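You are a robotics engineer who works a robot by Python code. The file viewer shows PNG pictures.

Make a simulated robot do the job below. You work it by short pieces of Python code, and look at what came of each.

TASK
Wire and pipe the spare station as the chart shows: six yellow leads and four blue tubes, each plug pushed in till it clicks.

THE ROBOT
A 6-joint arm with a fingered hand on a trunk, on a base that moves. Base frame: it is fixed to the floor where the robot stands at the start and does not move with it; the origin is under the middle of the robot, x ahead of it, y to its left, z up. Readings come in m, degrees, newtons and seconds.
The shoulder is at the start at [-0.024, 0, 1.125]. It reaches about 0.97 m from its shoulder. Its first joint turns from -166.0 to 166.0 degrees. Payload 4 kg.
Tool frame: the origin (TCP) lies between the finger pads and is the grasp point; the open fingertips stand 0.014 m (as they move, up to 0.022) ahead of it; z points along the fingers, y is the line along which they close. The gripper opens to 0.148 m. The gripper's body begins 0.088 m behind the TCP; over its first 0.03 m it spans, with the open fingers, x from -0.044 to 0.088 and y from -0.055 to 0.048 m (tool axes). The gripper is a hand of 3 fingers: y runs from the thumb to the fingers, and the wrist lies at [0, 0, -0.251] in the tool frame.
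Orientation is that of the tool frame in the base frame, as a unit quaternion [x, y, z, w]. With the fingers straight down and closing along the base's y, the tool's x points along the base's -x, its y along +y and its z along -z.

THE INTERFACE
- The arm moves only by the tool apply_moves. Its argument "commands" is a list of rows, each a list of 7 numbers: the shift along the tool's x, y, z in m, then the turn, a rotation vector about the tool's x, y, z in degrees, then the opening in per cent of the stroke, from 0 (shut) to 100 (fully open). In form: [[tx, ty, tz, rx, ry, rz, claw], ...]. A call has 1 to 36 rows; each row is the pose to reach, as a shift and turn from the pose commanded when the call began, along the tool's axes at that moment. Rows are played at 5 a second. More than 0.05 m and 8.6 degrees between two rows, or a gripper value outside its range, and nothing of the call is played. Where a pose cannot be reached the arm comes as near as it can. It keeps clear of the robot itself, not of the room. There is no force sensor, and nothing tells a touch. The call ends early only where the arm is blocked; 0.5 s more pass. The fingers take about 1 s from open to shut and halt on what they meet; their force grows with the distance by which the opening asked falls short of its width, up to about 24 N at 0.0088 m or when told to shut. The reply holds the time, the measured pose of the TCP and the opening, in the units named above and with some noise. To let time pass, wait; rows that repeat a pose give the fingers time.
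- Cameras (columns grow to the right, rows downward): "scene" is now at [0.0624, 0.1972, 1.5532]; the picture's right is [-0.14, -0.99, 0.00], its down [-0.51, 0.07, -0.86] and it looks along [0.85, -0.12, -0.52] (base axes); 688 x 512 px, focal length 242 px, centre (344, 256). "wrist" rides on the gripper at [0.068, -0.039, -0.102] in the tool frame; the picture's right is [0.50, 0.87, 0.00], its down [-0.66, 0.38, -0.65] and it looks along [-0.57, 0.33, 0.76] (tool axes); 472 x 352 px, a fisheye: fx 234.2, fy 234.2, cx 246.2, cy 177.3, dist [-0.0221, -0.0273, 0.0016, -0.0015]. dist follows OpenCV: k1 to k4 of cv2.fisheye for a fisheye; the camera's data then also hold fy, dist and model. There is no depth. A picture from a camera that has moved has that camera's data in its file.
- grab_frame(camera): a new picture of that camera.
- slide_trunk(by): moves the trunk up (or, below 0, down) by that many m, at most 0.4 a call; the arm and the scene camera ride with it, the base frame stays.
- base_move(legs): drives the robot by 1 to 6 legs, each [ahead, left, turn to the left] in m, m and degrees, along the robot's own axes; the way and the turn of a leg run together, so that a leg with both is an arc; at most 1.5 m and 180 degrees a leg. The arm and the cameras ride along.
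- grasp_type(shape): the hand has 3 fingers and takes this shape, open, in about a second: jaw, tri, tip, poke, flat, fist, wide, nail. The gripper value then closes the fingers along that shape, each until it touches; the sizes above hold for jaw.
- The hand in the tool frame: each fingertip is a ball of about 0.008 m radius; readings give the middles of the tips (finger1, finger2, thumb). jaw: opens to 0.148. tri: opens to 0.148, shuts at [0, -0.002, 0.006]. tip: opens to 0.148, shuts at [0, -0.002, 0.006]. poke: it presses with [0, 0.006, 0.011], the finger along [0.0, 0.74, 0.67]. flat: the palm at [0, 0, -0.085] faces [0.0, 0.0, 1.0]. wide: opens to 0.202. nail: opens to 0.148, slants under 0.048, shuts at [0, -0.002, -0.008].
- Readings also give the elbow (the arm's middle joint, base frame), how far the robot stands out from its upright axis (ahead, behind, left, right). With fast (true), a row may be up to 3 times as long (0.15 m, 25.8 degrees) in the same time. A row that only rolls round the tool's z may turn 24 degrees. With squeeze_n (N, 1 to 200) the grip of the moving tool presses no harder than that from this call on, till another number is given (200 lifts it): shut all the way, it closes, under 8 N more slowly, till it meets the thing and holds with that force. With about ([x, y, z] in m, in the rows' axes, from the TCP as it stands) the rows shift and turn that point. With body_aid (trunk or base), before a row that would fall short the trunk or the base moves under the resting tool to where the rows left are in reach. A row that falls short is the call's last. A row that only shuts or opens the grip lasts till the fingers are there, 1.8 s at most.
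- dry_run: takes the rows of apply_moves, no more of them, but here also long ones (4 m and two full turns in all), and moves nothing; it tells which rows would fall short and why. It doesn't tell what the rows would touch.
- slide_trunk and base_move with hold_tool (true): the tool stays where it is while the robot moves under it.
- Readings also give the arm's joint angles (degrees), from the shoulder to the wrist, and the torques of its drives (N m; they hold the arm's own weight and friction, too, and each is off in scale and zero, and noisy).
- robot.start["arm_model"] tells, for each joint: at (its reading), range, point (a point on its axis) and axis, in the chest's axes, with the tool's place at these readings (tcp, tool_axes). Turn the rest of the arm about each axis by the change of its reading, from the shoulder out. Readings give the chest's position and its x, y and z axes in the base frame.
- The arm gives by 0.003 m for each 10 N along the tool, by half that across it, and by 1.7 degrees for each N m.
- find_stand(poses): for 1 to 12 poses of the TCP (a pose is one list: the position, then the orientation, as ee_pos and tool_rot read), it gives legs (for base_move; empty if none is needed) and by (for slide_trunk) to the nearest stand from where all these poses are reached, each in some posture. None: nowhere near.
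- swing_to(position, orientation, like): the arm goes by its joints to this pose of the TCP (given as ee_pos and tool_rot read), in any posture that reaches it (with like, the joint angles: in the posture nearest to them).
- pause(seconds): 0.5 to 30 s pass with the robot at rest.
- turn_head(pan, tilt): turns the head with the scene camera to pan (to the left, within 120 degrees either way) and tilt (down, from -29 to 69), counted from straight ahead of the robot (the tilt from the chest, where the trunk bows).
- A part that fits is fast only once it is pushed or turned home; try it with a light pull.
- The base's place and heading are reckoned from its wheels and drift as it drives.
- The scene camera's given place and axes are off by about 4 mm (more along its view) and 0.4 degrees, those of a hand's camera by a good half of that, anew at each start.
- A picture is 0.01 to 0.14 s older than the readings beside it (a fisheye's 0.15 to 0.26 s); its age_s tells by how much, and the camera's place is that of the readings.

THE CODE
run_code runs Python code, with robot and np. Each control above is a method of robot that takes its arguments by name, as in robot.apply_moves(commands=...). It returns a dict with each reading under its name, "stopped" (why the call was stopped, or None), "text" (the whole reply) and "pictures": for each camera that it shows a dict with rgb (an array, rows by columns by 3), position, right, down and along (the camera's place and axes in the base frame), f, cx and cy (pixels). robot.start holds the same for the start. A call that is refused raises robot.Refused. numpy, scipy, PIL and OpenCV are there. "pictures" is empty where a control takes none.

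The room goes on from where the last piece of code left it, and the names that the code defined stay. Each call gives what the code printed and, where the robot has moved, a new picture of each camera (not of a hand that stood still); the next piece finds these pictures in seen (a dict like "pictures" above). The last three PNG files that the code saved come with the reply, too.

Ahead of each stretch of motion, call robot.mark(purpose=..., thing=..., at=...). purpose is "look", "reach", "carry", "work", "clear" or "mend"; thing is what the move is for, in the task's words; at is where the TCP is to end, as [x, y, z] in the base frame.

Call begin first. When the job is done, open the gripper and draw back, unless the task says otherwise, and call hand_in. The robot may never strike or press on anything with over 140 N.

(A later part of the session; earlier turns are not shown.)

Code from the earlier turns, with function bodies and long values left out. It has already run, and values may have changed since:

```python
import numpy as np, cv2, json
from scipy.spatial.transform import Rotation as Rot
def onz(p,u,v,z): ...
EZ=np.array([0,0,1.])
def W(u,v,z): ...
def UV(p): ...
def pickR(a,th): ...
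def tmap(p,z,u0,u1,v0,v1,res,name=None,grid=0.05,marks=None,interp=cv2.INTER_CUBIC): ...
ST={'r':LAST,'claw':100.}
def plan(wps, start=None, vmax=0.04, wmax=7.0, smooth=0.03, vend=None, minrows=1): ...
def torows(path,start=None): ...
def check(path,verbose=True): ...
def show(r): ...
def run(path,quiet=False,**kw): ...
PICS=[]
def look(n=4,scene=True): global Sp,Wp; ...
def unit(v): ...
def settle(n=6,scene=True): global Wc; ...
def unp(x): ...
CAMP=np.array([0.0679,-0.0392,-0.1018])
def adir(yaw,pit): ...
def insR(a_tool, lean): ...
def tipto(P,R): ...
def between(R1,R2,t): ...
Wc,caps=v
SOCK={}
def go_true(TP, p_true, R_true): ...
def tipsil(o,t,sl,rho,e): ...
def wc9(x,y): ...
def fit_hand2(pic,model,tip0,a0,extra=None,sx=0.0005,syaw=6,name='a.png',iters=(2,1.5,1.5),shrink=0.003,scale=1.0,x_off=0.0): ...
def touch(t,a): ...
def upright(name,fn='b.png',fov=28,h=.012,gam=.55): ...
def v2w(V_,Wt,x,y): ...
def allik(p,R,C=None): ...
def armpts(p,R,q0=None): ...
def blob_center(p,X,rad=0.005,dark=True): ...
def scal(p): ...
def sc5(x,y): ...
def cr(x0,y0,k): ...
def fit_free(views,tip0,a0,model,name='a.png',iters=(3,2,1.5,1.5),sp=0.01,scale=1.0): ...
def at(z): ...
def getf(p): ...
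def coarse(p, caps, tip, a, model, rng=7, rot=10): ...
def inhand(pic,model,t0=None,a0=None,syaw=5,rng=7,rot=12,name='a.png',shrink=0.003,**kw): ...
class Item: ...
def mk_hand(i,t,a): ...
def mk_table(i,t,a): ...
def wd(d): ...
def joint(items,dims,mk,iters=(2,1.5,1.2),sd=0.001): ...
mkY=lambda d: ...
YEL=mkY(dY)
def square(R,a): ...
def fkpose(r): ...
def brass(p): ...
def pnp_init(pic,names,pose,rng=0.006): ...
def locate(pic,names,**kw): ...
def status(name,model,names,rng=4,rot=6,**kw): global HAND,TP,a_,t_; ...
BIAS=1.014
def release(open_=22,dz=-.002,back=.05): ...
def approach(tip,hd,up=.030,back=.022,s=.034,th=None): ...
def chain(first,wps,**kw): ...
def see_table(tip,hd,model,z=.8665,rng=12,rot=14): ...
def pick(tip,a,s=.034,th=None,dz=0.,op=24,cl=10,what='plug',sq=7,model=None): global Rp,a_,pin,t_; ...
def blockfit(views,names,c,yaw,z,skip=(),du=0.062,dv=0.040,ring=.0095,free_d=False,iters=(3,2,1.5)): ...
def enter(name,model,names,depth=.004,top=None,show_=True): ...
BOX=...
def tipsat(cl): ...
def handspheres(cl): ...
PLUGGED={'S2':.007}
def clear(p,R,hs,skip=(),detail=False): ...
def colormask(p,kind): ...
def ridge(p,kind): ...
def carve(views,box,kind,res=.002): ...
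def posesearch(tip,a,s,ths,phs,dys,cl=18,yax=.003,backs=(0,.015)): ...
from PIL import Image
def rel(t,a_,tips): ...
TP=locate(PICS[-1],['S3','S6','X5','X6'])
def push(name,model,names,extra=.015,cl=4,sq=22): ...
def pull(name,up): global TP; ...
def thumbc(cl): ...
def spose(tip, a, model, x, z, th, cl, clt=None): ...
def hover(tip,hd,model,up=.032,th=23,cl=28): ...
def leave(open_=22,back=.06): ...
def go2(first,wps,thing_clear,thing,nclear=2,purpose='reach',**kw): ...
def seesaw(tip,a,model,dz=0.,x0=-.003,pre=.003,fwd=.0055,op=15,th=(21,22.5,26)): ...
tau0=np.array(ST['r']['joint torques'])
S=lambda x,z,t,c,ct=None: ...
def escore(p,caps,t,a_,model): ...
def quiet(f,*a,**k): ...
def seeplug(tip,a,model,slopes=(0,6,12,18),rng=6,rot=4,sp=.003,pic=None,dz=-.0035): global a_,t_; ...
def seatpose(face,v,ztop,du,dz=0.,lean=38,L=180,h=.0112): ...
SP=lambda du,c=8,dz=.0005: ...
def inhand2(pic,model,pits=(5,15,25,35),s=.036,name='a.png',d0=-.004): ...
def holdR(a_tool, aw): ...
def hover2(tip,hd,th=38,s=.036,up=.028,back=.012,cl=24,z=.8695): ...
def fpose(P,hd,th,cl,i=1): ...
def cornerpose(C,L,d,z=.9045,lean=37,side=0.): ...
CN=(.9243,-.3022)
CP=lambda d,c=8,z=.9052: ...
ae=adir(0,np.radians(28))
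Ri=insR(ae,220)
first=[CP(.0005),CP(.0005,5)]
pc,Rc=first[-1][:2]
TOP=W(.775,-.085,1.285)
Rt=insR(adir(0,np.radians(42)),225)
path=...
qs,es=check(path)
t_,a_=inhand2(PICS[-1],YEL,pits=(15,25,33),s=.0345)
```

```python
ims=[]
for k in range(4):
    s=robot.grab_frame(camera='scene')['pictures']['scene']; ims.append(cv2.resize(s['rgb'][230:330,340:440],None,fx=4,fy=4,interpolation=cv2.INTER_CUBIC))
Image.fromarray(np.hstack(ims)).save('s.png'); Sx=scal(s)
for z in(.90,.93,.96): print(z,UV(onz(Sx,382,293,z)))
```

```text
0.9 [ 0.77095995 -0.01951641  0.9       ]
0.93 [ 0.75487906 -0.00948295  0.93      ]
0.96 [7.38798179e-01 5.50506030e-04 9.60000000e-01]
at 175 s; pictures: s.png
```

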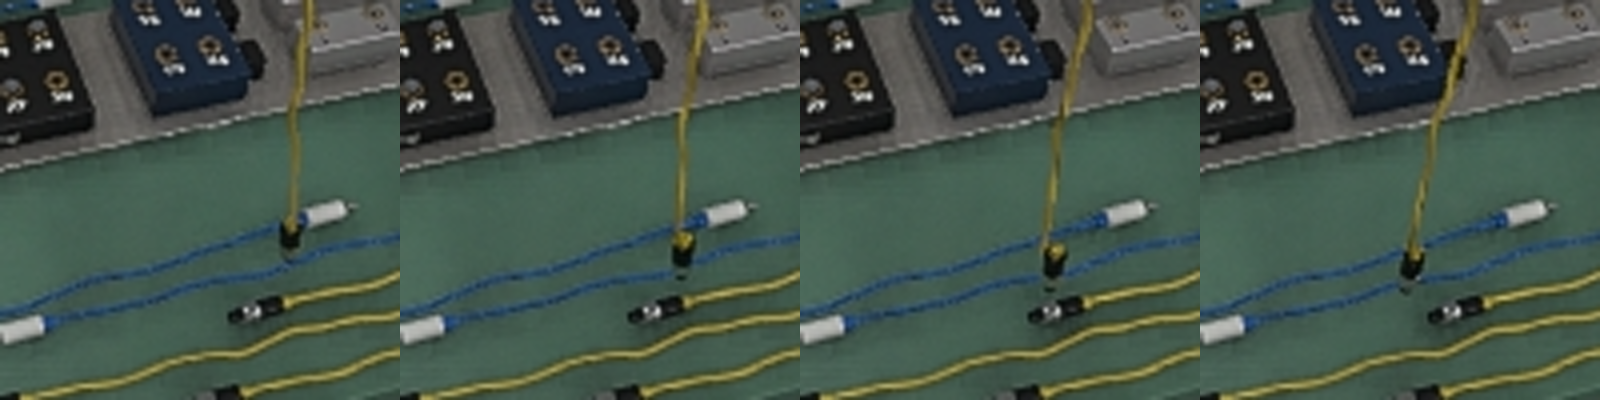

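```python
pc,Rc=ST['cmd']; HAND=dict(tip=CAMP+(t_-CAMP)*BIAS,a=a_)
Ri=insR(a_,180); ph=tipto(SOCK['S4']+EZ*.018,Ri)
R1=insR(adir(0,np.radians(35)),200); P1=W(.832,-.06,1.29)
first=[(pc+(P1-pc)*k/6,between(Rc,R1,k/6),5) for k in range(1,7)]
path=chain(first,[(W(.832,-.04,1.21),insR(adir(0,np.radians(30)),180),5),(W(.845,.11,1.10),insR(a_,165),5),(W(.90,.26,1.0),insR(a_,170),5),(ph+EZ*.015,Ri,5),(ph,Ri,5)],vmax=.04,wmax=8)
qs,es=check(path); print(np.round(qs[::2])); print([clear(p,R,handspheres(10),detail=True)[0] for p,R,c_ in path[-5:]])
```

```text
rows 23 max err 0.0 end q [-30.  34.  94. -31.  20.  54.] min [-32. -13.  94. -42.  20. -88.] max [ 37.  34. 121.  46.  75.  74.] max step [ 6.  5.  5.  9.  6. 15.]
[[ 37. -11. 106.  46.  75. -88.]
 [ 31. -13. 105.  42.  67. -75.]
 [ 24. -13. 104.  34.  61. -59.]
 [ 19. -13. 105.  27.  55. -46.]
 [ 10. -13. 112.  12.  44. -20.]
 [ -2. -11. 118.  -1.  36.   7.]
 [-12.  -6. 120. -14.  30.  31.]
 [-21.   1. 120. -27.  26.  53.]
 [-27.  10. 115. -36.  24.  66.]
 [-31.  20. 108. -42.  24.  74.]
 [-31.  29.  97. -34.  22.  59.]
 [-30.  34.  94. -31.  20.  54.]]
[(92.7, 'S', 'f2'), (70.0, 'S', 'f2'), (55.2, 'S', 'f2'), (42.0, 'S', 'f2'), (32.2, 'S', 'f2')]
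at 175 s; pictures: none, as the robot has not moved
```

```python
run(path,quiet=True); settle(6,True); show(ST['r'])
names=['S1','S3','S4','S5','S6']
def status(name,model,names,pits=None,**kw):
    global TP,t_,a_,HAND
    TP=locate(PICS[-1],names)
    if pits: t_,a_=inhand2(PICS[-1],model,pits=pits,s=.034)
    else: t_,a_=inhand(PICS[-1],model,t_,a_,rng=4,rot=6,**kw)
    HAND=dict(tip=CAMP+(t_-CAMP)*BIAS,a=a_)
    print('tip-socket mm',np.round(UV(TP[0]+TP[1]@HAND['tip']-SOCK[name])*1000,2),'dir',np.round(UV(TP[1]@a_),3))
status('S4',YEL,names,pits=(18,26,33)); upright('S4',fov=26,h=.015,gam=.5)
tmap(scal(Sp),.8665,.62,1.27,-.62,.45,.0008,'s.png');
```

```text
pic 62 cam in tool(meas) [ 0.0668 -0.0387 -0.1018] (cmd) [ 0.0687 -0.0396 -0.1019]
cam [-0.4   0.9  -0.   -0.03  0.04  0.14] read [-0.8   2.2  -0.2   0.08  0.02  0.19] fk [-0.4   0.7   0.9  -0.06 -0.01  0.07]
t 183.6 stopped None uvz [0.9557 0.3058 0.9553] off mm [-0.8  2.2 -0.2] deg [0.08 0.02 0.19] gap 0.0152
  tips [[0.0122, 0.0036, 0.0043], [-0.0134, 0.0056, 0.0045], [0.0003, -0.0112, 0.0046]] 
  q [-30.5, 33.7, 0.0, 93.5, -31.2, 20.4, 54.1] tau [-2.04, -23.13, -0.07, -8.86, 0.0, -0.54, 0.03] chest [0.3139, 0.1148, 1.1299]
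pnp: true-cmd mm [ 0.5  -0.33  0.12] deg [-0.01  0.06  0.16] dr -0.03 {'S3': (3, 0.07), 'S4': (36, 0.08), 'S6': (5, 0.08)}
[5.65, 5.64, 4.81]
in hand: tip [ -4.2 -10.7  31.8] yaw,pitch [-5.3 25.1] pinch s 31.5 side -0.5 delta -2.3 n 75 res 0.24
tip-socket mm [ 2.64  0.4  18.29] dir [ 0.055  0.027 -0.998]
at 184 s; pictures: scene, wrist, a.png, b.png, s.png
```

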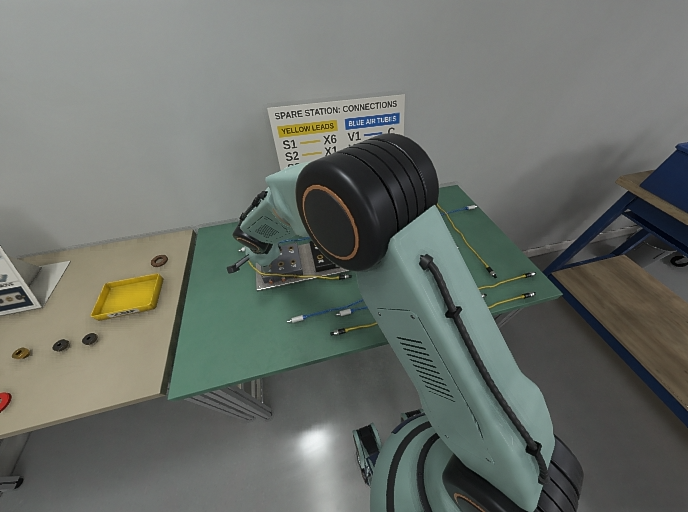

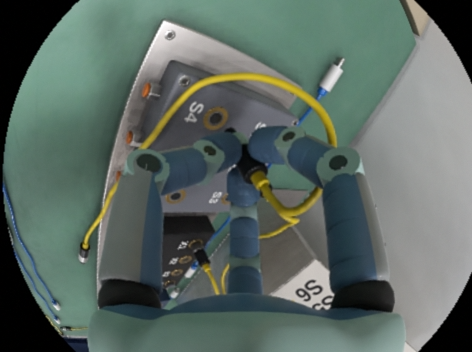

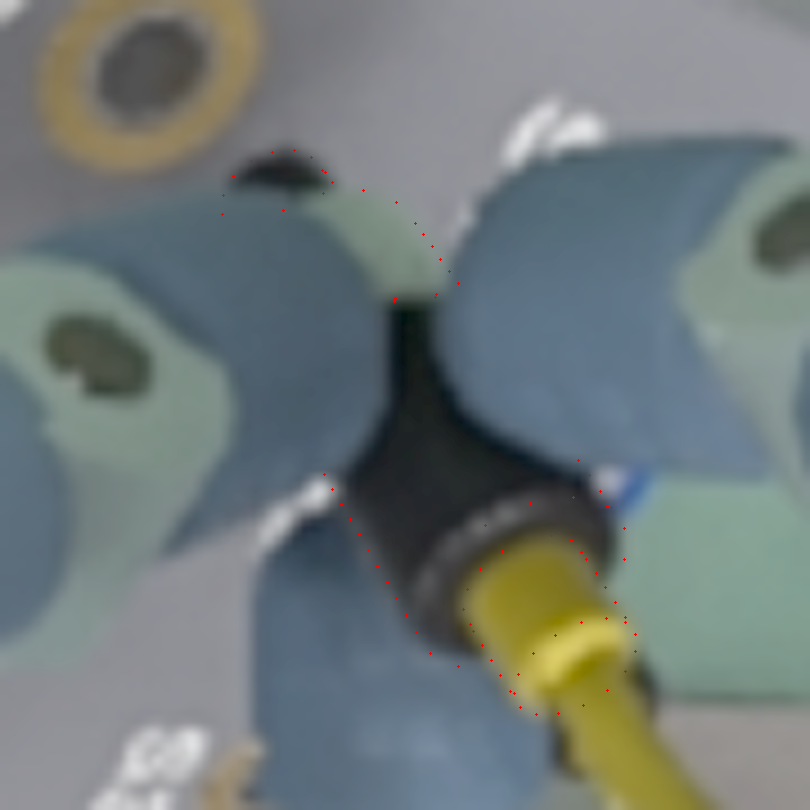

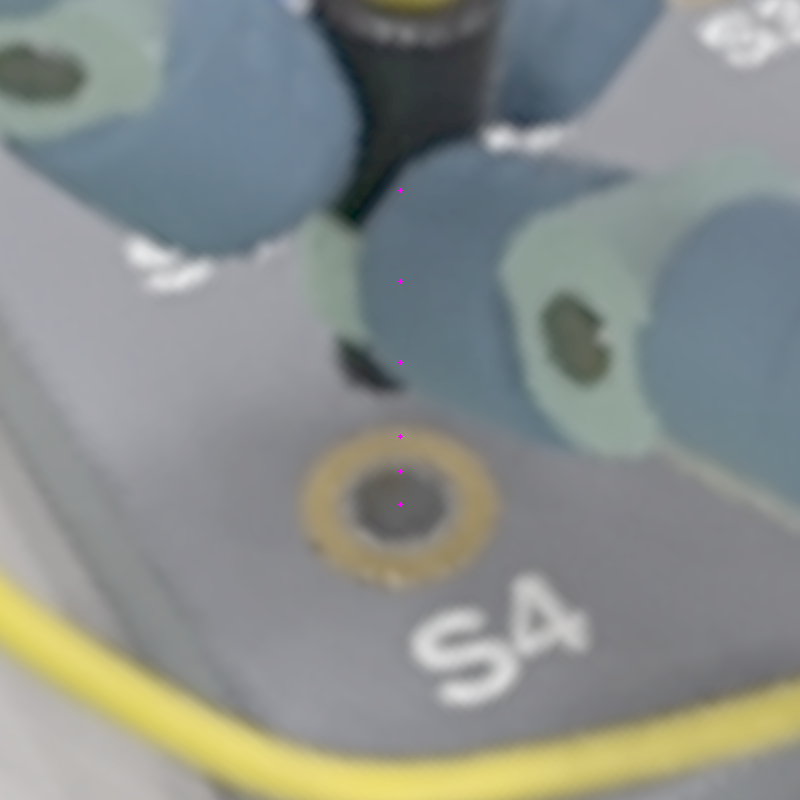

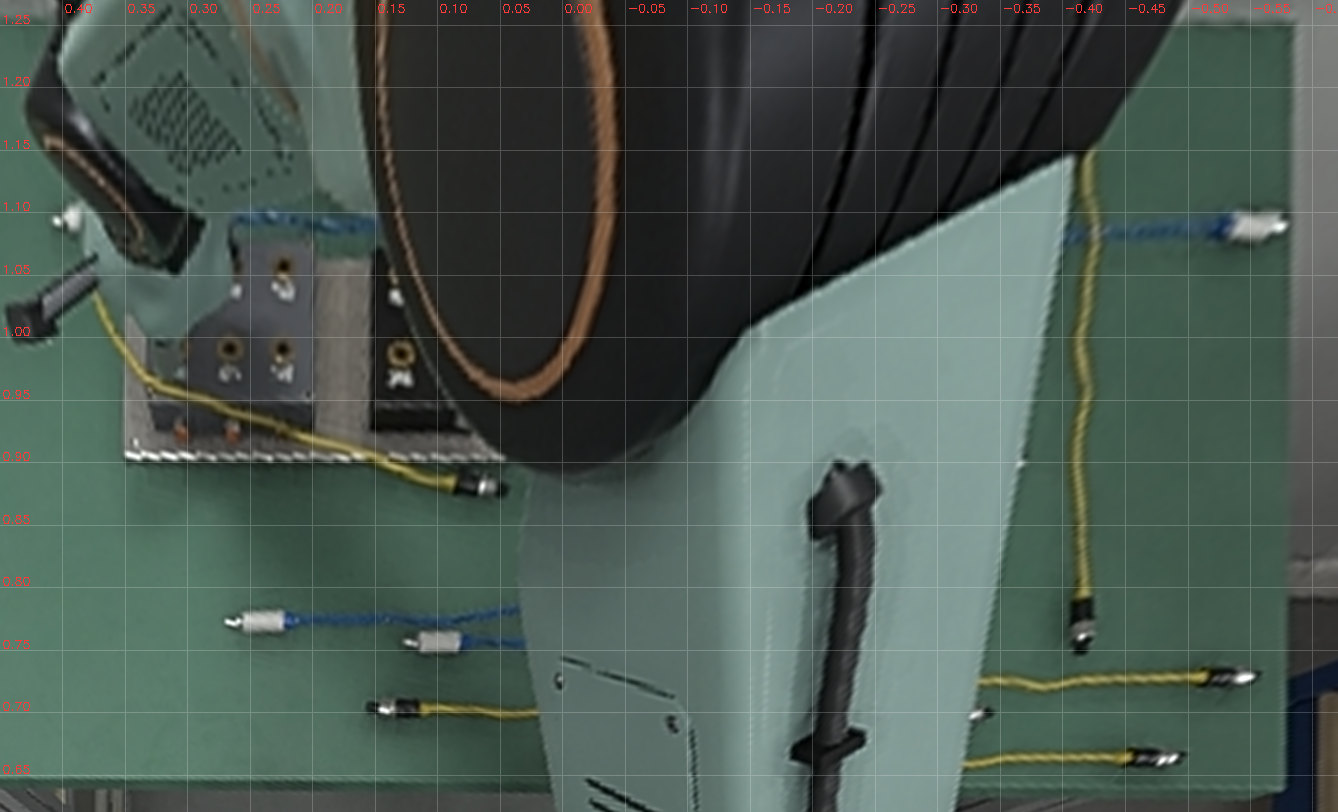

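```python
pic=PICS[-1]
for kw in(dict(syaw=5),dict(syaw=30),dict(syaw=30,sx=.002),dict(syaw=30,scale=BIAS),dict(syaw=30,scale=BIAS,sx=.002)):
    t1,a1=fit_hand2(pic,YEL,t_,a_,name=None,iters=(2,1.5,1.5,1.2),**kw)
    tb=t1 if 'scale' in kw else CAMP+(t1-CAMP)*BIAS
    print('   ',kw,np.round(UV(TP[0]+TP[1]@tb-SOCK['S4'])*1000,2))
t1,a1=fit_hand2(pic,YEL,t_,a_,syaw=30,sx=.002,iters=(2,1.5,1.5,1.2))
```

```text
in hand: tip [ -4.1 -10.7  31.8] yaw,pitch [-5.2 25.1] pinch s 31.4 side -0.5 delta -2.3 n 69 res 0.20
    {'syaw': 5} [ 2.62  0.42 18.31]
in hand: tip [ -4.1 -10.7  31.7] yaw,pitch [-5.2 25.2] pinch s 31.4 side -0.5 delta -2.3 n 68 res 0.18
    {'syaw': 30} [ 2.55  0.44 18.32]
in hand: tip [ -4.7 -10.5  33. ] yaw,pitch [-4.6 25.8] pinch s 32.6 side -1.4 delta -1.3 n 72 res 0.26
    {'syaw': 30, 'sx': 0.002} [ 3.4   0.   17.21]
in hand: tip [ -4.6 -10.4  32.5] yaw,pitch [-5.7 24.6] pinch s 32.1 side -0.7 delta -2.0 n 68 res 0.25
    {'syaw': 30, 'scale': 1.014} [ 1.93  0.78 19.24]
in hand: tip [ -5.5 -10.2  34.5] yaw,pitch [-4.9 25.6] pinch s 33.8 side -2.1 delta -0.5 n 70 res 0.27
    {'syaw': 30, 'scale': 1.014, 'sx': 0.002} [ 3.1   0.14 17.56]
in hand: tip [ -4.7 -10.5  33. ] yaw,pitch [-4.6 25.8] pinch s 32.6 side -1.4 delta -1.3 n 72 res 0.26
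at 184 s; pictures: a.png
```

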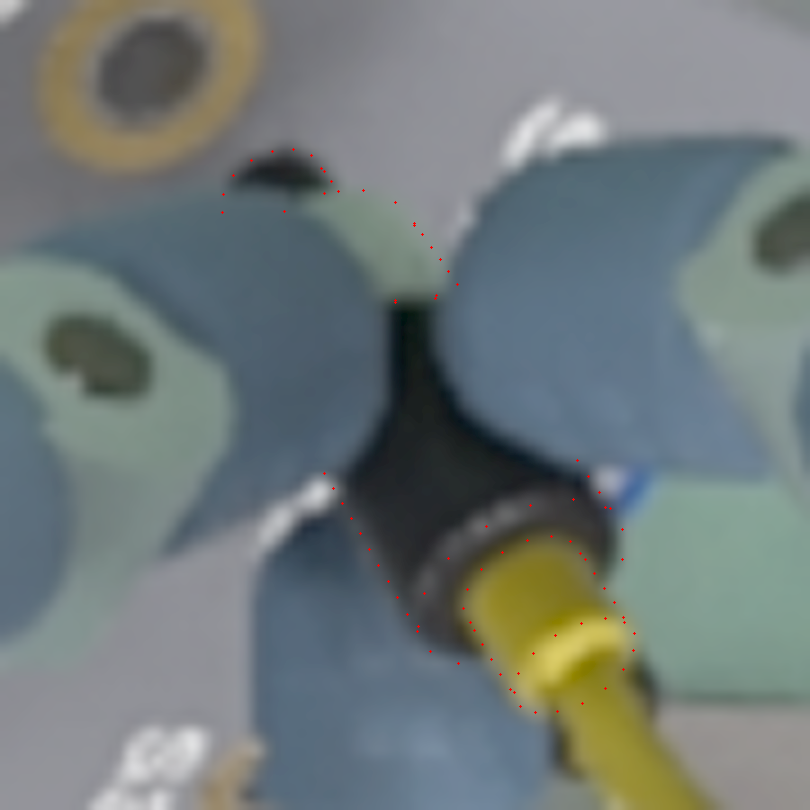

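```python
def enter(name,model,names,depth=.004,slant=.6):
    global tau0
    tau0=np.array(ST['r']['joint torques'])
    Rw=square(TP[1],HAND['a']); c=ST['claw']; sg=Rw@unit(HAND['tip']-CAMP); hz=sg*[1,1,0]/abs(sg[2])*slant
    robot.mark(purpose="work",thing="plug into "+name,at=[float(x) for x in tipto(SOCK[name]-EZ*.01,Rw)])
    g=lambda d,k:(*go_true(TP,tipto(SOCK[name]+EZ*d+hz*k,Rw),Rw),c)
    path=plan([g(.005,-.002)],vmax=.009,wmax=3)+[g(.002,-.002),g(0,0),g(-.0018,.0012),g(-depth,0)]
    r=run(path,quiet=True); settle(4,False); show(ST['r'])
    status(name,model,names); upright(name,fov=22,h=.010,gam=.45)
    print('F',round((ST['r']['joint torques'][1]-tau0[1])/.655,1))
enter('S4',YEL,names)
```

```text
pic 63 cam in tool(meas) [ 0.0694 -0.0398 -0.1002] (cmd) [ 0.0696 -0.0397 -0.1032]
cam [-0.8   2.    1.3   0.02 -0.03  0.27] read [-0.8   0.4   2.8   0.1  -0.04  0.28] fk [-0.4   0.    2.1  -0.03 -0.1   0.26]
t 185.7 stopped None uvz [0.955  0.3045 0.9363] off mm [-0.8  0.4  2.8] deg [ 0.1  -0.04  0.28] gap 0.0153
  tips [[0.0114, 0.0044, 0.0043], [-0.0134, 0.0056, 0.0045], [0.0003, -0.0112, 0.0046]] 
  q [-30.3, 36.6, 0.0, 90.6, -26.4, 23.3, 49.0] tau [-1.43, -21.06, 0.04, -7.39, 0.0, -0.21, 0.04] chest [0.3137, 0.1146, 1.1299]
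pnp: true-cmd mm [ 0.41 -1.11  2.22] deg [ 0.03 -0.03  0.35] dr 0.24 {'S4': (16, 0.12), 'S5': (3, 0.07), 'S6': (24, 0.18)}
in hand: tip [-3.7 -9.5 32.3] yaw,pitch [-3.5 24.3] pinch s 31.5 side -0.7 delta -1.7 n 69 res 0.25
tip-socket mm [ 1.26 -0.15 -1.87] dir [ 0.012  0.032 -0.999]
F 3.2
at 186 s; pictures: scene, wrist, a.png, b.png
```

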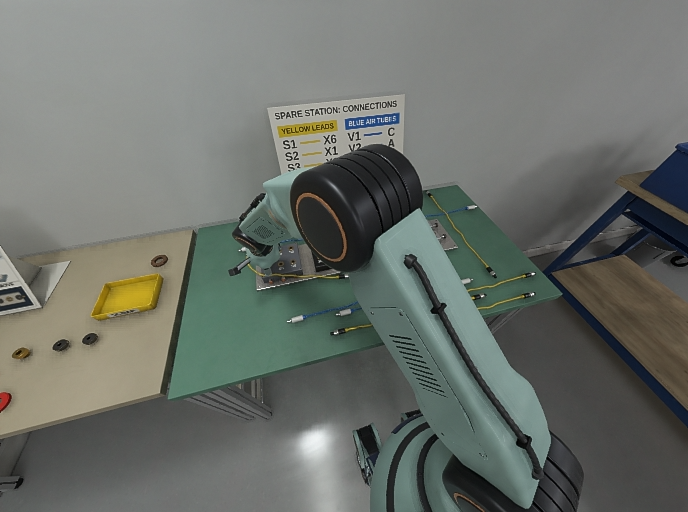

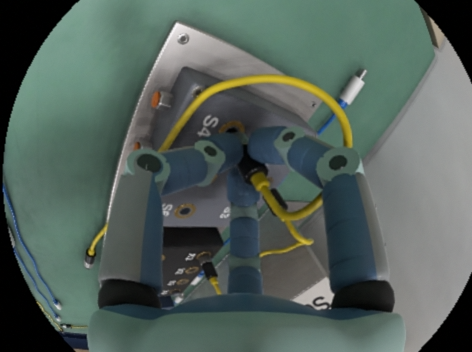

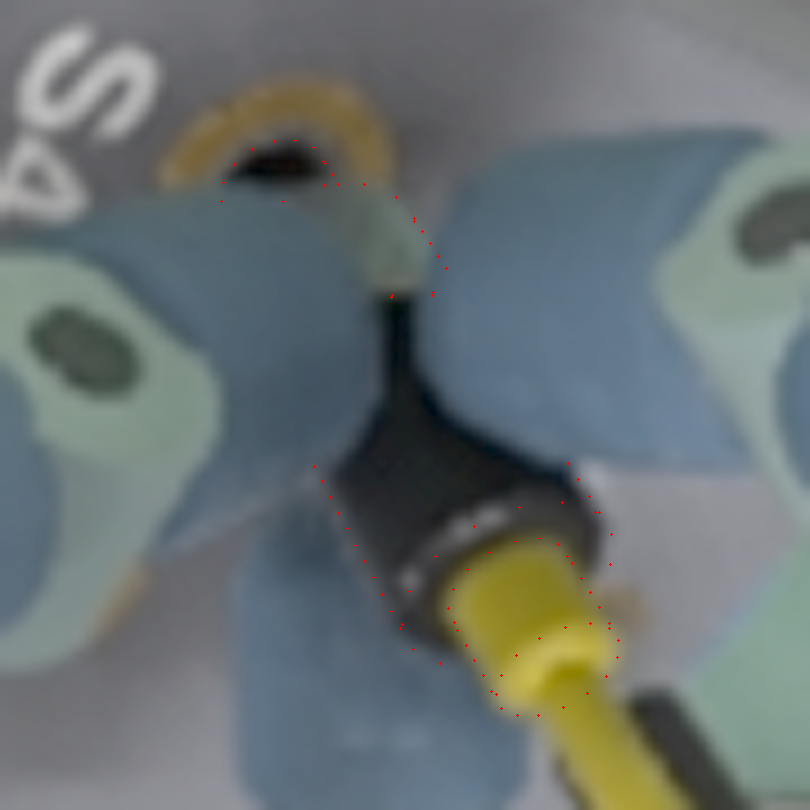

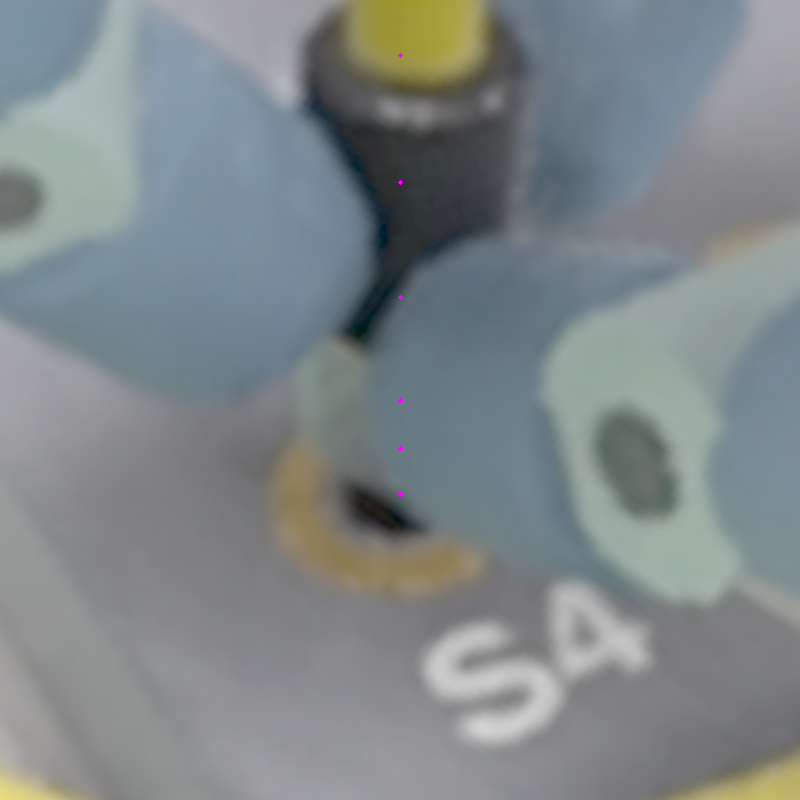

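```python
push('S4',YEL,names,extra=.017)
```

```text
pic 64 cam in tool(meas) [ 0.0689 -0.0389 -0.1011] (cmd) [ 0.0697 -0.0375 -0.1094]
cam [-0.8   1.7   8.2   0.22 -0.47  0.26] read [-1.4   0.1   8.8   0.06 -0.51  0.08] fk [-1.7  -0.1   8.    0.09 -0.46  0.25]
t 187.4 stopped None uvz [0.9544 0.3042 0.9253] off mm [-1.4  0.1  8.8] deg [ 0.06 -0.51  0.08] gap 0.0155
  tips [[0.0114, 0.0044, 0.0043], [-0.012, 0.0068, 0.0034], [-0.001, -0.0089, 0.0032]] 
  q [-30.3, 37.6, 0.0, 90.9, -28.3, 21.9, 51.0] tau [0.94, -11.51, 0.1, -1.07, 0.09, 1.37, 0.09] chest [0.3124, 0.1132, 1.1286]
pnp: true-cmd mm [-0.52 -0.27  8.95] deg [ 0.1  -0.32  0.34] dr 0.28 {'S4': (4, 0.12), 'S5': (13, 0.09), 'S6': (32, 0.23)}
in hand: tip [-2.2 -8.6 30.8] yaw,pitch [-2.5 25.6] pinch s 30.5 side -0.5 delta -1.2 n 48 res 0.16
tip-socket mm [  0.55   2.07 -10.23] dir [-0.005  0.049 -0.999]
F 17.7
at 187 s; pictures: scene, wrist, a.png, b.png
```

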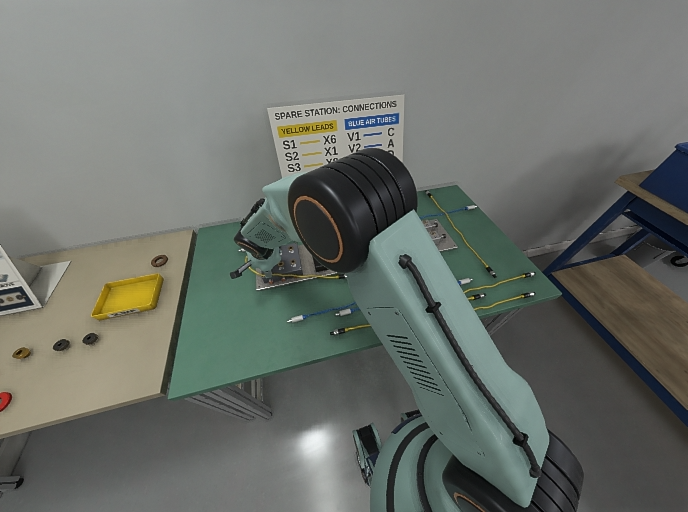

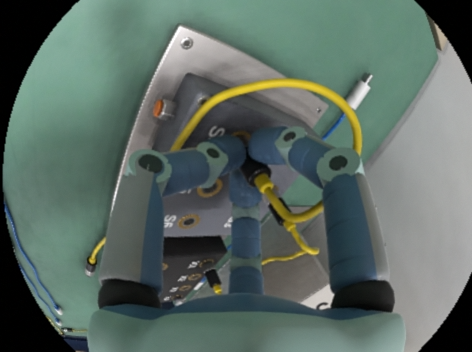

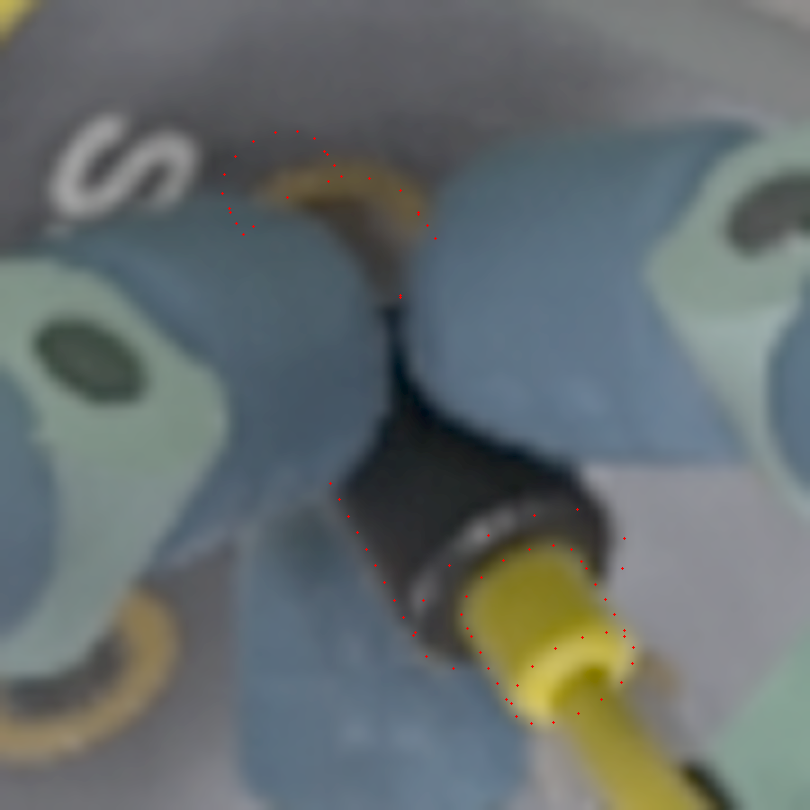

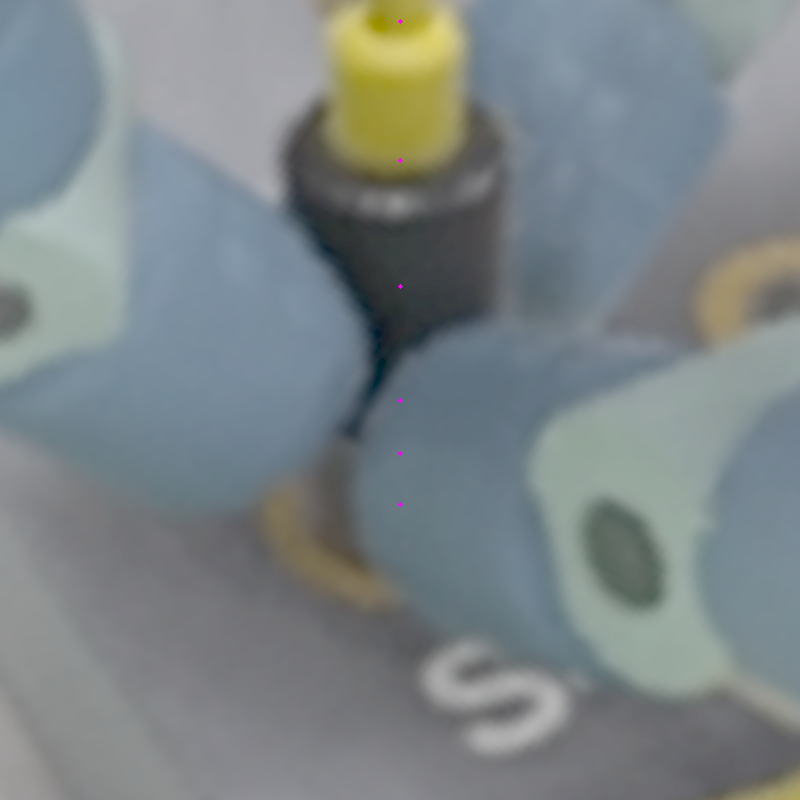

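```python
pull('S4',.012)
```

```text
pic 65 cam in tool(meas) [ 0.0688 -0.0396 -0.1013] (cmd) [ 0.0698 -0.0411 -0.1009]
cam [-1.5   2.3  -1.6  -0.05  0.16  0.25] read [-1.1   1.3  -0.9  -0.14  0.09  0.3 ] fk [-0.9   1.3  -1.3  -0.08  0.07  0.23]
t 188.8 stopped None uvz [0.9547 0.3054 0.9276] off mm [-1.1  1.3 -0.9] deg [-0.14  0.09  0.3 ] gap 0.0144
  tips [[0.0114, 0.0042, 0.0044], [-0.0125, 0.0065, 0.0044], [0.0009, -0.0106, 0.0038]] 
  q [-30.3, 37.4, 0.0, 90.4, -26.8, 22.9, 49.5] tau [-0.25, -26.01, -0.16, -11.8, -0.27, -1.1, 0.02] chest [0.3129, 0.1149, 1.1289]
pnp: true-cmd mm [ 0.29 -0.26 -0.95] deg [-0.1   0.26  0.4 ] dr 0.21 {'S4': (3, 0.02), 'S5': (19, 0.18), 'S6': (24, 0.33)}
F -4.4
at 189 s; pictures: scene, wrist, b.png
```

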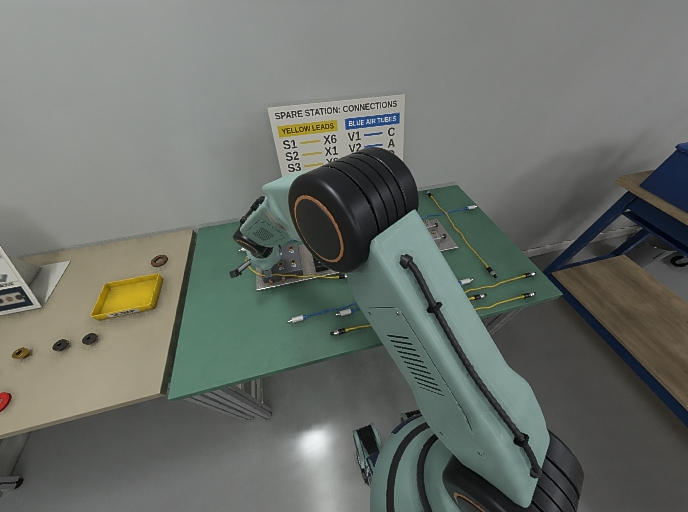

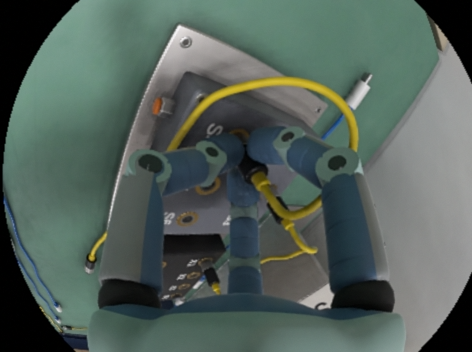

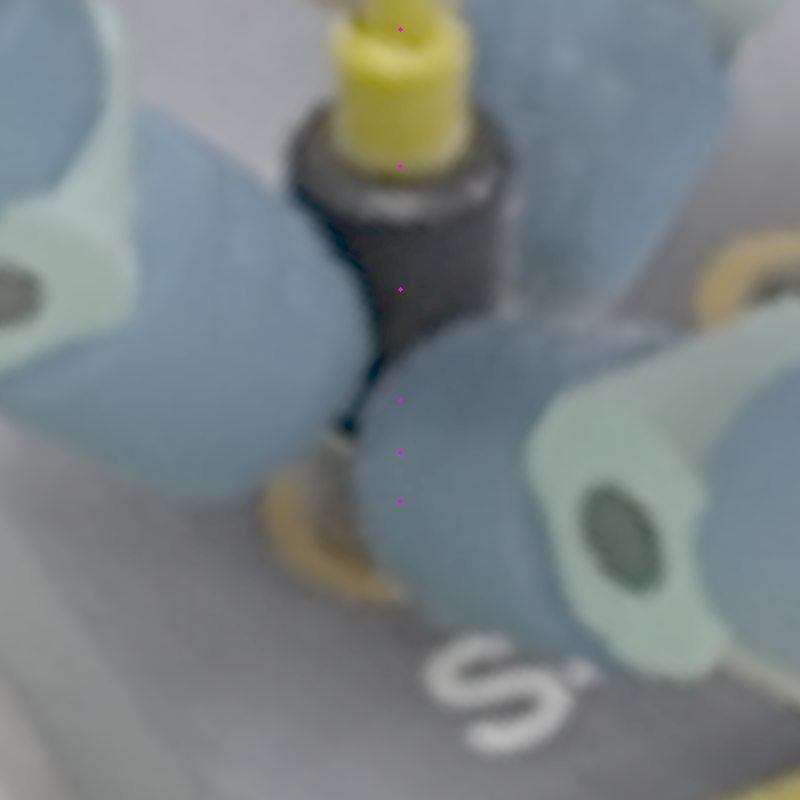

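```python
PLUGGED['S4']=.0073
BOX['X']=(.92,1.043,-.012,.156,.85,.8987)
def goto(wps,done,thing,purpose='reach',at=None,minclear=3,vmax=.045,go=True):
    # let go of a seated plug and go on by the waypoints
    first,wp=leave(); path=chain(first,[wp]+wps,vmax=vmax,wmax=8); qs,es=check(path)
    cs=[clear(p,R,handspheres(c_),detail=True)[0] for p,R,c_ in path]; print('clear',cs[:4],min(cs[4:]))
    assert es.max()<.002 and min(cs[4:])[0]>minclear
    if not go: return
    robot.mark(purpose="clear",thing=done,at=[float(x) for x in path[3][0]]); run(path[:4],quiet=True)
    robot.mark(purpose=purpose,thing=thing,at=[float(x) for x in (wps[-1][0] if at is None else at)])
    run(plan(wps,vmax=vmax,wmax=8),quiet=True); settle(4,True); show(ST['r'])
def maps(u0,u1,v0,v1,z=.8672,res=None,name='b.png'):
    return tmap(Wc,z,u0,u1,v0,v1,res or max(u1-u0,v1-v0)/900,name,grid=.01 if u1-u0<.25 else .05)
H=hover2((.872,.042),272,th=22,up=.040,back=.004,cl=22)
pc,Rc=ST['cmd']
goto([(W(.885,.19,.985),between(Rc,H[1],.55),22),(H[0]+EZ*.025,H[1],22),H],"yellow plug in S4","yellow lead from S4: second plug, for X3",at=H[0]-EZ*.04)
tip,a=see_table((.878,.044),264,YEL,z=.8672,rng=14,rot=20); maps(.80,.98,-.03,.17);
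```

```text
rows 18 max err 0.0 end q [-19.  34.  97. -30.  53. -52.] min [-31.  27.  90. -30.  23. -53.] max [-19.  37.  97. -10.  55.  50.] max step [ 1.  4.  1.  6.  3. 14.]
clear [(-1.5, 'S4', 'f1'), (5.2, 'S', 'f2'), (9.1, 'S4', 'f1'), (29.6, 'S4', 'f1')] (15.9, 'X', 'f1')
pic 66 cam in tool(meas) [ 0.068  -0.0374 -0.1023] (cmd) [ 0.0683 -0.0384 -0.1016]
cam [-0.4   0.9  -0.5   0.07 -0.02  0.07] read [-0.2  -0.8  -0.2   0.15 -0.05  0.1 ] fk [-0.8   0.2  -0.8   0.11 -0.1   0.05]
t 194.1 stopped None uvz [0.8706 0.0748 0.9179] off mm [-0.2 -0.8 -0.2] deg [ 0.15 -0.05  0.1 ] gap 0.0332
  tips [[0.0211, 0.0119, 0.0064], [-0.0214, 0.0125, 0.0058], [-0.0004, -0.0238, 0.0054]] 
  q [-19.0, 33.6, 0.0, 97.7, -30.2, 52.2, -52.2] tau [-1.18, -21.84, -0.22, -7.58, -0.21, 0.41, 0.08] chest [0.313, 0.1146, 1.1289]
tip [0.8797 0.0476 0.8672] dir -97.7 n 99 res 0.25
at 194 s; pictures: scene, wrist, a.png, b.png
```

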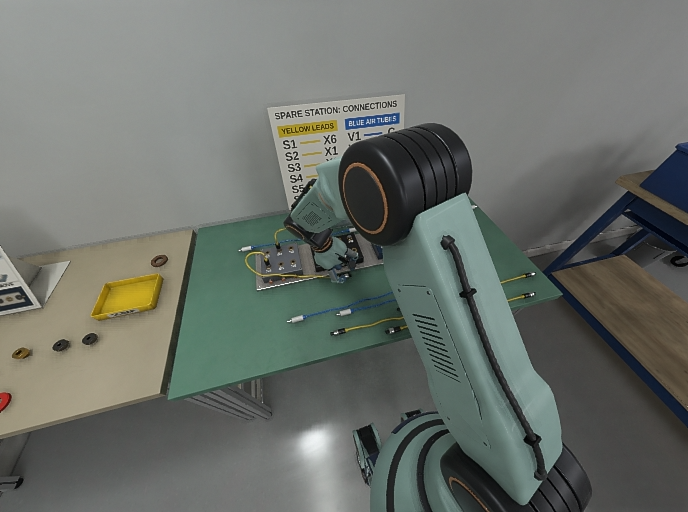

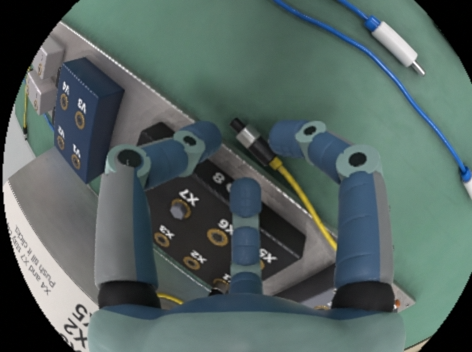

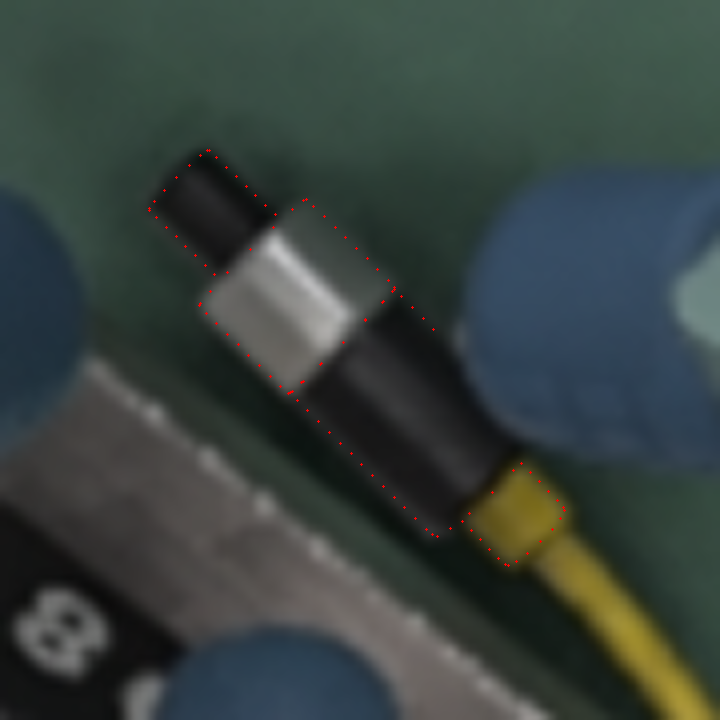

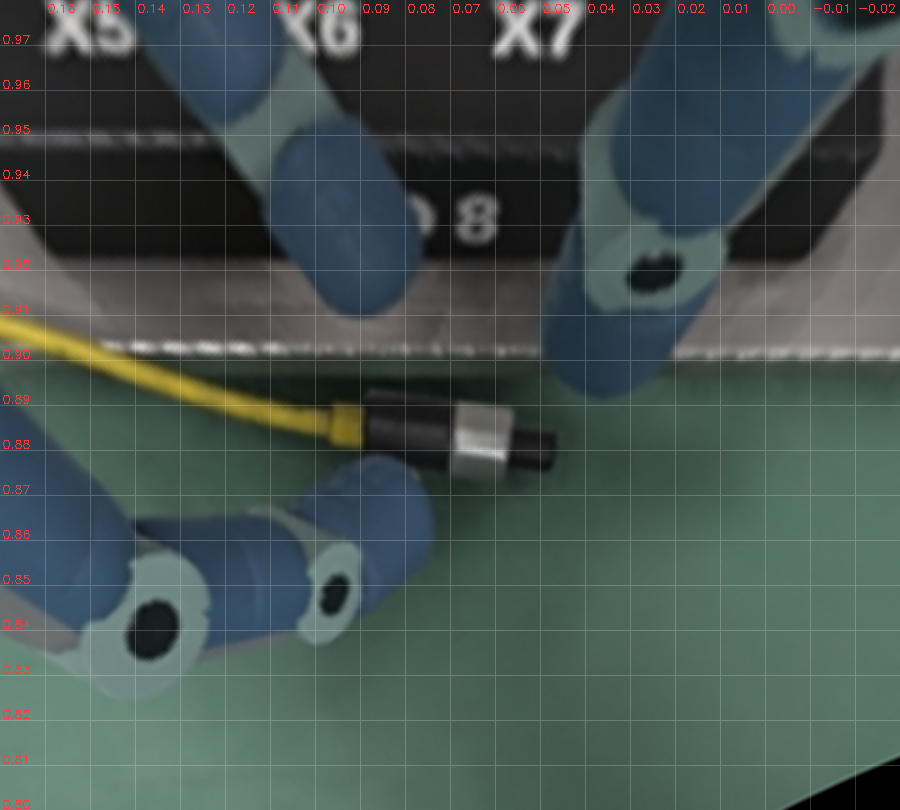

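```python
def fpose(P,hd,th,cl,i=1,roll=0.):
    R=Rot.from_rotvec(wd(hd)*np.radians(roll)).as_matrix()@pickR(wd(hd),th); return (P-R@np.array(tipsat(cl)[i]),R,cl)
BOX['plate']=(.900,1.062,-.358,.348,.85,.8665); BOX['X']=(.922,1.043,-.011,.156,.85,.8987)
vq=.0815
for sg in(1,-1): print(sg,UV(fpose(W(.9,vq,.888),266,24,20,roll=10*sg)[1][:,2]))
def sweep(u0,vq,hd,u1,i=1,rs=1,cl=20):
    F=lambda u,z,th,ro: fpose(W(u,vq,z),hd,th,cl,i,ro*rs)
    return plan([F(u0,.889,24,10)],vmax=.025,wmax=8)+[F(u0,.882,24,10),F(u0,.8775,24,10),F(u0-.006,.8765,26,9),F(u0-.013,.873,29,5),F((u0-.013+u1)/2,.871,33,1),F(u1,.8705,37,0)]
for rs in(1,-1):
    path=sweep(.9005,vq,266,.874,rs=rs); print(rs,[clear(p,R,handspheres(c_),detail=True)[0] for p,R,c_ in path])
```

```text
1 [ 0.12987656 -0.41681171 -0.89966665]
-1 [-0.18662159 -0.39468    -0.89966665]
1 [(6.5, 'X', 'f1'), (0.1, 'X', 'f1'), (-1.9, 'X', 'f1'), (-2.6, 'X', 'f1'), (1.3, 'X', 'f1'), (1.4, 'table', 'f0'), (2.2, 'table', 'f0'), (2.2, 'table', 'f0')]
-1 [(3.2, 'X', 'f1'), (-5.5, 'X', 'f1'), (-8.4, 'X', 'f1'), (-11.8, 'X', 'f1'), (-7.5, 'X', 'f1'), (-4.5, 'X', 'f1'), (2.3, 'X', 'f1'), (2.2, 'table', 'f0')]
at 194 s; pictures: none, as the robot has not moved
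```

```python
out=[]
for hd in(266,275,285,295):
  for th in(5,12,20,28):
    for ro in(6,10,14):
      for cl in(17,21):
        p,R,_=fpose(W(.9005,vq,.8775),hd,th,cl,1,ro); c=clear(p,R,handspheres(cl),skip=('plate',),detail=True)[0]
        d=[np.linalg.norm(np.cross(p+R@np.array(t)-tip,a))*1000 for t in tipsat(cl)]
        out.append((c,hd,th,ro,cl,np.round(d,1)))
for o in sorted(out,key=lambda o:-o[0][0])[:14]: print(o)
```

```text
((5.7, 'table', 'f0'), 295, 28, 6, 17, array([15.2, 19.1, 27.1]))
((5.5, 'X', 'f1'), 295, 20, 6, 17, array([15.2, 19.1, 24.7]))
((5.4, 'table', 'f0'), 295, 20, 6, 21, array([19. , 19.1, 25.7]))
((5.1, 'table', 'f0'), 295, 28, 6, 21, array([19. , 19.1, 28.6]))
((4.7, 'X', 'f1'), 295, 12, 6, 21, array([19. , 19.1, 23. ]))
((4.6, 'X', 'f1'), 295, 12, 6, 17, array([15.2, 19.1, 22.5]))
((3.9, 'X', 'f1'), 295, 5, 6, 21, array([19. , 19.1, 21. ]))
((3.8, 'X', 'f1'), 295, 5, 6, 17, array([15.2, 19.1, 20.8]))
((3.8, 'table', 'f0'), 295, 5, 10, 17, array([14. , 19.1, 20.1]))
((3.6, 'table', 'f0'), 295, 12, 10, 17, array([14. , 19.1, 21.5]))
((3.3, 'table', 'f0'), 285, 20, 10, 17, array([16.8, 19.1, 20. ]))
((3.3, 'table', 'f0'), 295, 20, 10, 17, array([14. , 19.1, 23.4]))
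((3.1, 'X', 'f1'), 285, 12, 10, 17, array([16.8, 19.1, 17.1]))
((3.0, 'X', 'f1'), 285, 5, 10, 17, array([16.8, 19.1, 15. ]))
at 194 s; pictures: none, as the robot has not moved
```

```python
def sweep(u0,vq,hd0,hd1,u1,i=1,rs=1,cl=19.5):
    F=lambda u,z,k,th,ro: fpose(W(u,vq,z),hd0+(hd1-hd0)*k,th,cl,i,ro*rs); ua=u0-.013
    return plan([F(u0,.889,0,20,9)],vmax=.025,wmax=8)+[F(u0,.882,0,20,9),F(u0,.8775,0,20,9),F(u0-.006,.8765,.1,23,8),F(ua,.873,.35,28,5),F((ua+u1)/2,.871,.7,34,1),F(u1,.8705,1,40,0)]
path=sweep(.9005,vq,284,264,.872); check(path); cs=[clear(p,R,handspheres(c_),detail=True)[0] for p,R,c_ in path]; print(cs)
assert min(cs)[0]>0
run(path,quiet=True,squeeze_n=1); settle(4,False); show(ST['r'])
tip,a=see_table((.853,.049),262,YEL,z=.8668,rng=14,rot=20)
```

```text
rows 9 max err 0.0 end q [-25.  45.  90. -40.  68. -33.] min [-25.  31.  90. -48.  33. -52.] max [-17.  45. 108. -34.  68. -33.] max step [ 3.  5.  7.  6. 12.  5.]
[(12.3, 'X', 'f1'), (6.3, 'X', 'f1'), (4.1, 'X', 'f1'), (3.4, 'X', 'f1'), (2.8, 'X', 'f1'), (3.1, 'table', 'f0'), (1.5, 'table', 'f0'), (2.2, 'table', 'f0'), (2.1, 'table', 'f0')]
Traceback (most recent call last):
  File "code140", line 6, in <module>
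    run(path,quiet=True,squeeze_n=1); settle(4,False); show(ST['r'])
    ~~~^^^^^^^^^^^^^^^^^^^^^^^^^^^^^
  File "code11", line 57, in run
    r=robot.apply_moves(commands=torows(part),**kw)
Refused: row 8 steps farther than a row can; nothing moved
at 194 s; pictures: scene, wrist
```

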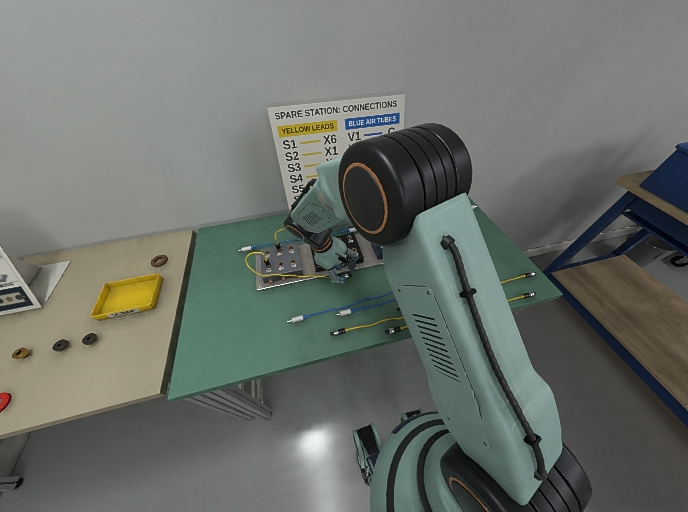

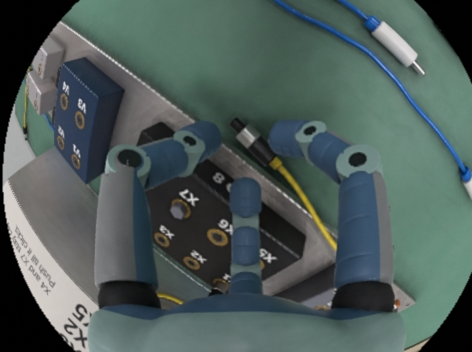

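```python
def dense(path,wmax=8.,vmax=.048):
    out=[]; p0,R0=ST['cmd']; c0=ST['claw']
    for p,R,c in path:
        n=int(np.ceil(max(np.degrees(Rot.from_matrix(R0.T@R).magnitude())/wmax,np.linalg.norm(p-p0)/vmax,1e-6)-1e-6)) or 1
        out+=[(p0+(p-p0)*k/n,between(R0,R,k/n),c0+(c-c0)*k/n) for k in range(1,n)]+[(p,R,c)]; p0,R0,c0=p,R,c
    return out
run(dense(path),quiet=True,squeeze_n=1); settle(4,False); show(ST['r'])
tip,a=see_table((.853,.049),262,YEL,z=.8668,rng=14,rot=20)
```

```text
pic 67 cam in tool(meas) [ 0.0676 -0.0403 -0.1044] (cmd) [ 0.0682 -0.0402 -0.1035]
cam [-0.4   0.8   1.7   0.18  0.09  0.07] read [-0.4   0.3  -1.    0.29 -0.    0.19] fk [-0.5   0.2   0.4   0.28  0.07  0.14]
t 197.3 stopped None uvz [0.8517 0.079  0.8812] off mm [-0.4  0.3 -1. ] deg [ 0.29 -0.    0.19] gap 0.0299
  tips [[0.0199, 0.0113, 0.0059], [-0.0201, 0.0101, 0.006], [-0.0011, -0.0237, 0.0057]] 
  q [-25.3, 45.0, 0.0, 90.6, -39.8, 67.4, -32.9] tau [-1.69, -24.13, -0.29, -6.52, -0.25, 0.77, 0.02] chest [0.313, 0.1146, 1.1289]
tip [0.8534 0.0506 0.8668] dir -98.5 n 103 res 0.23
at 197 s; pictures: scene, wrist, a.png
```

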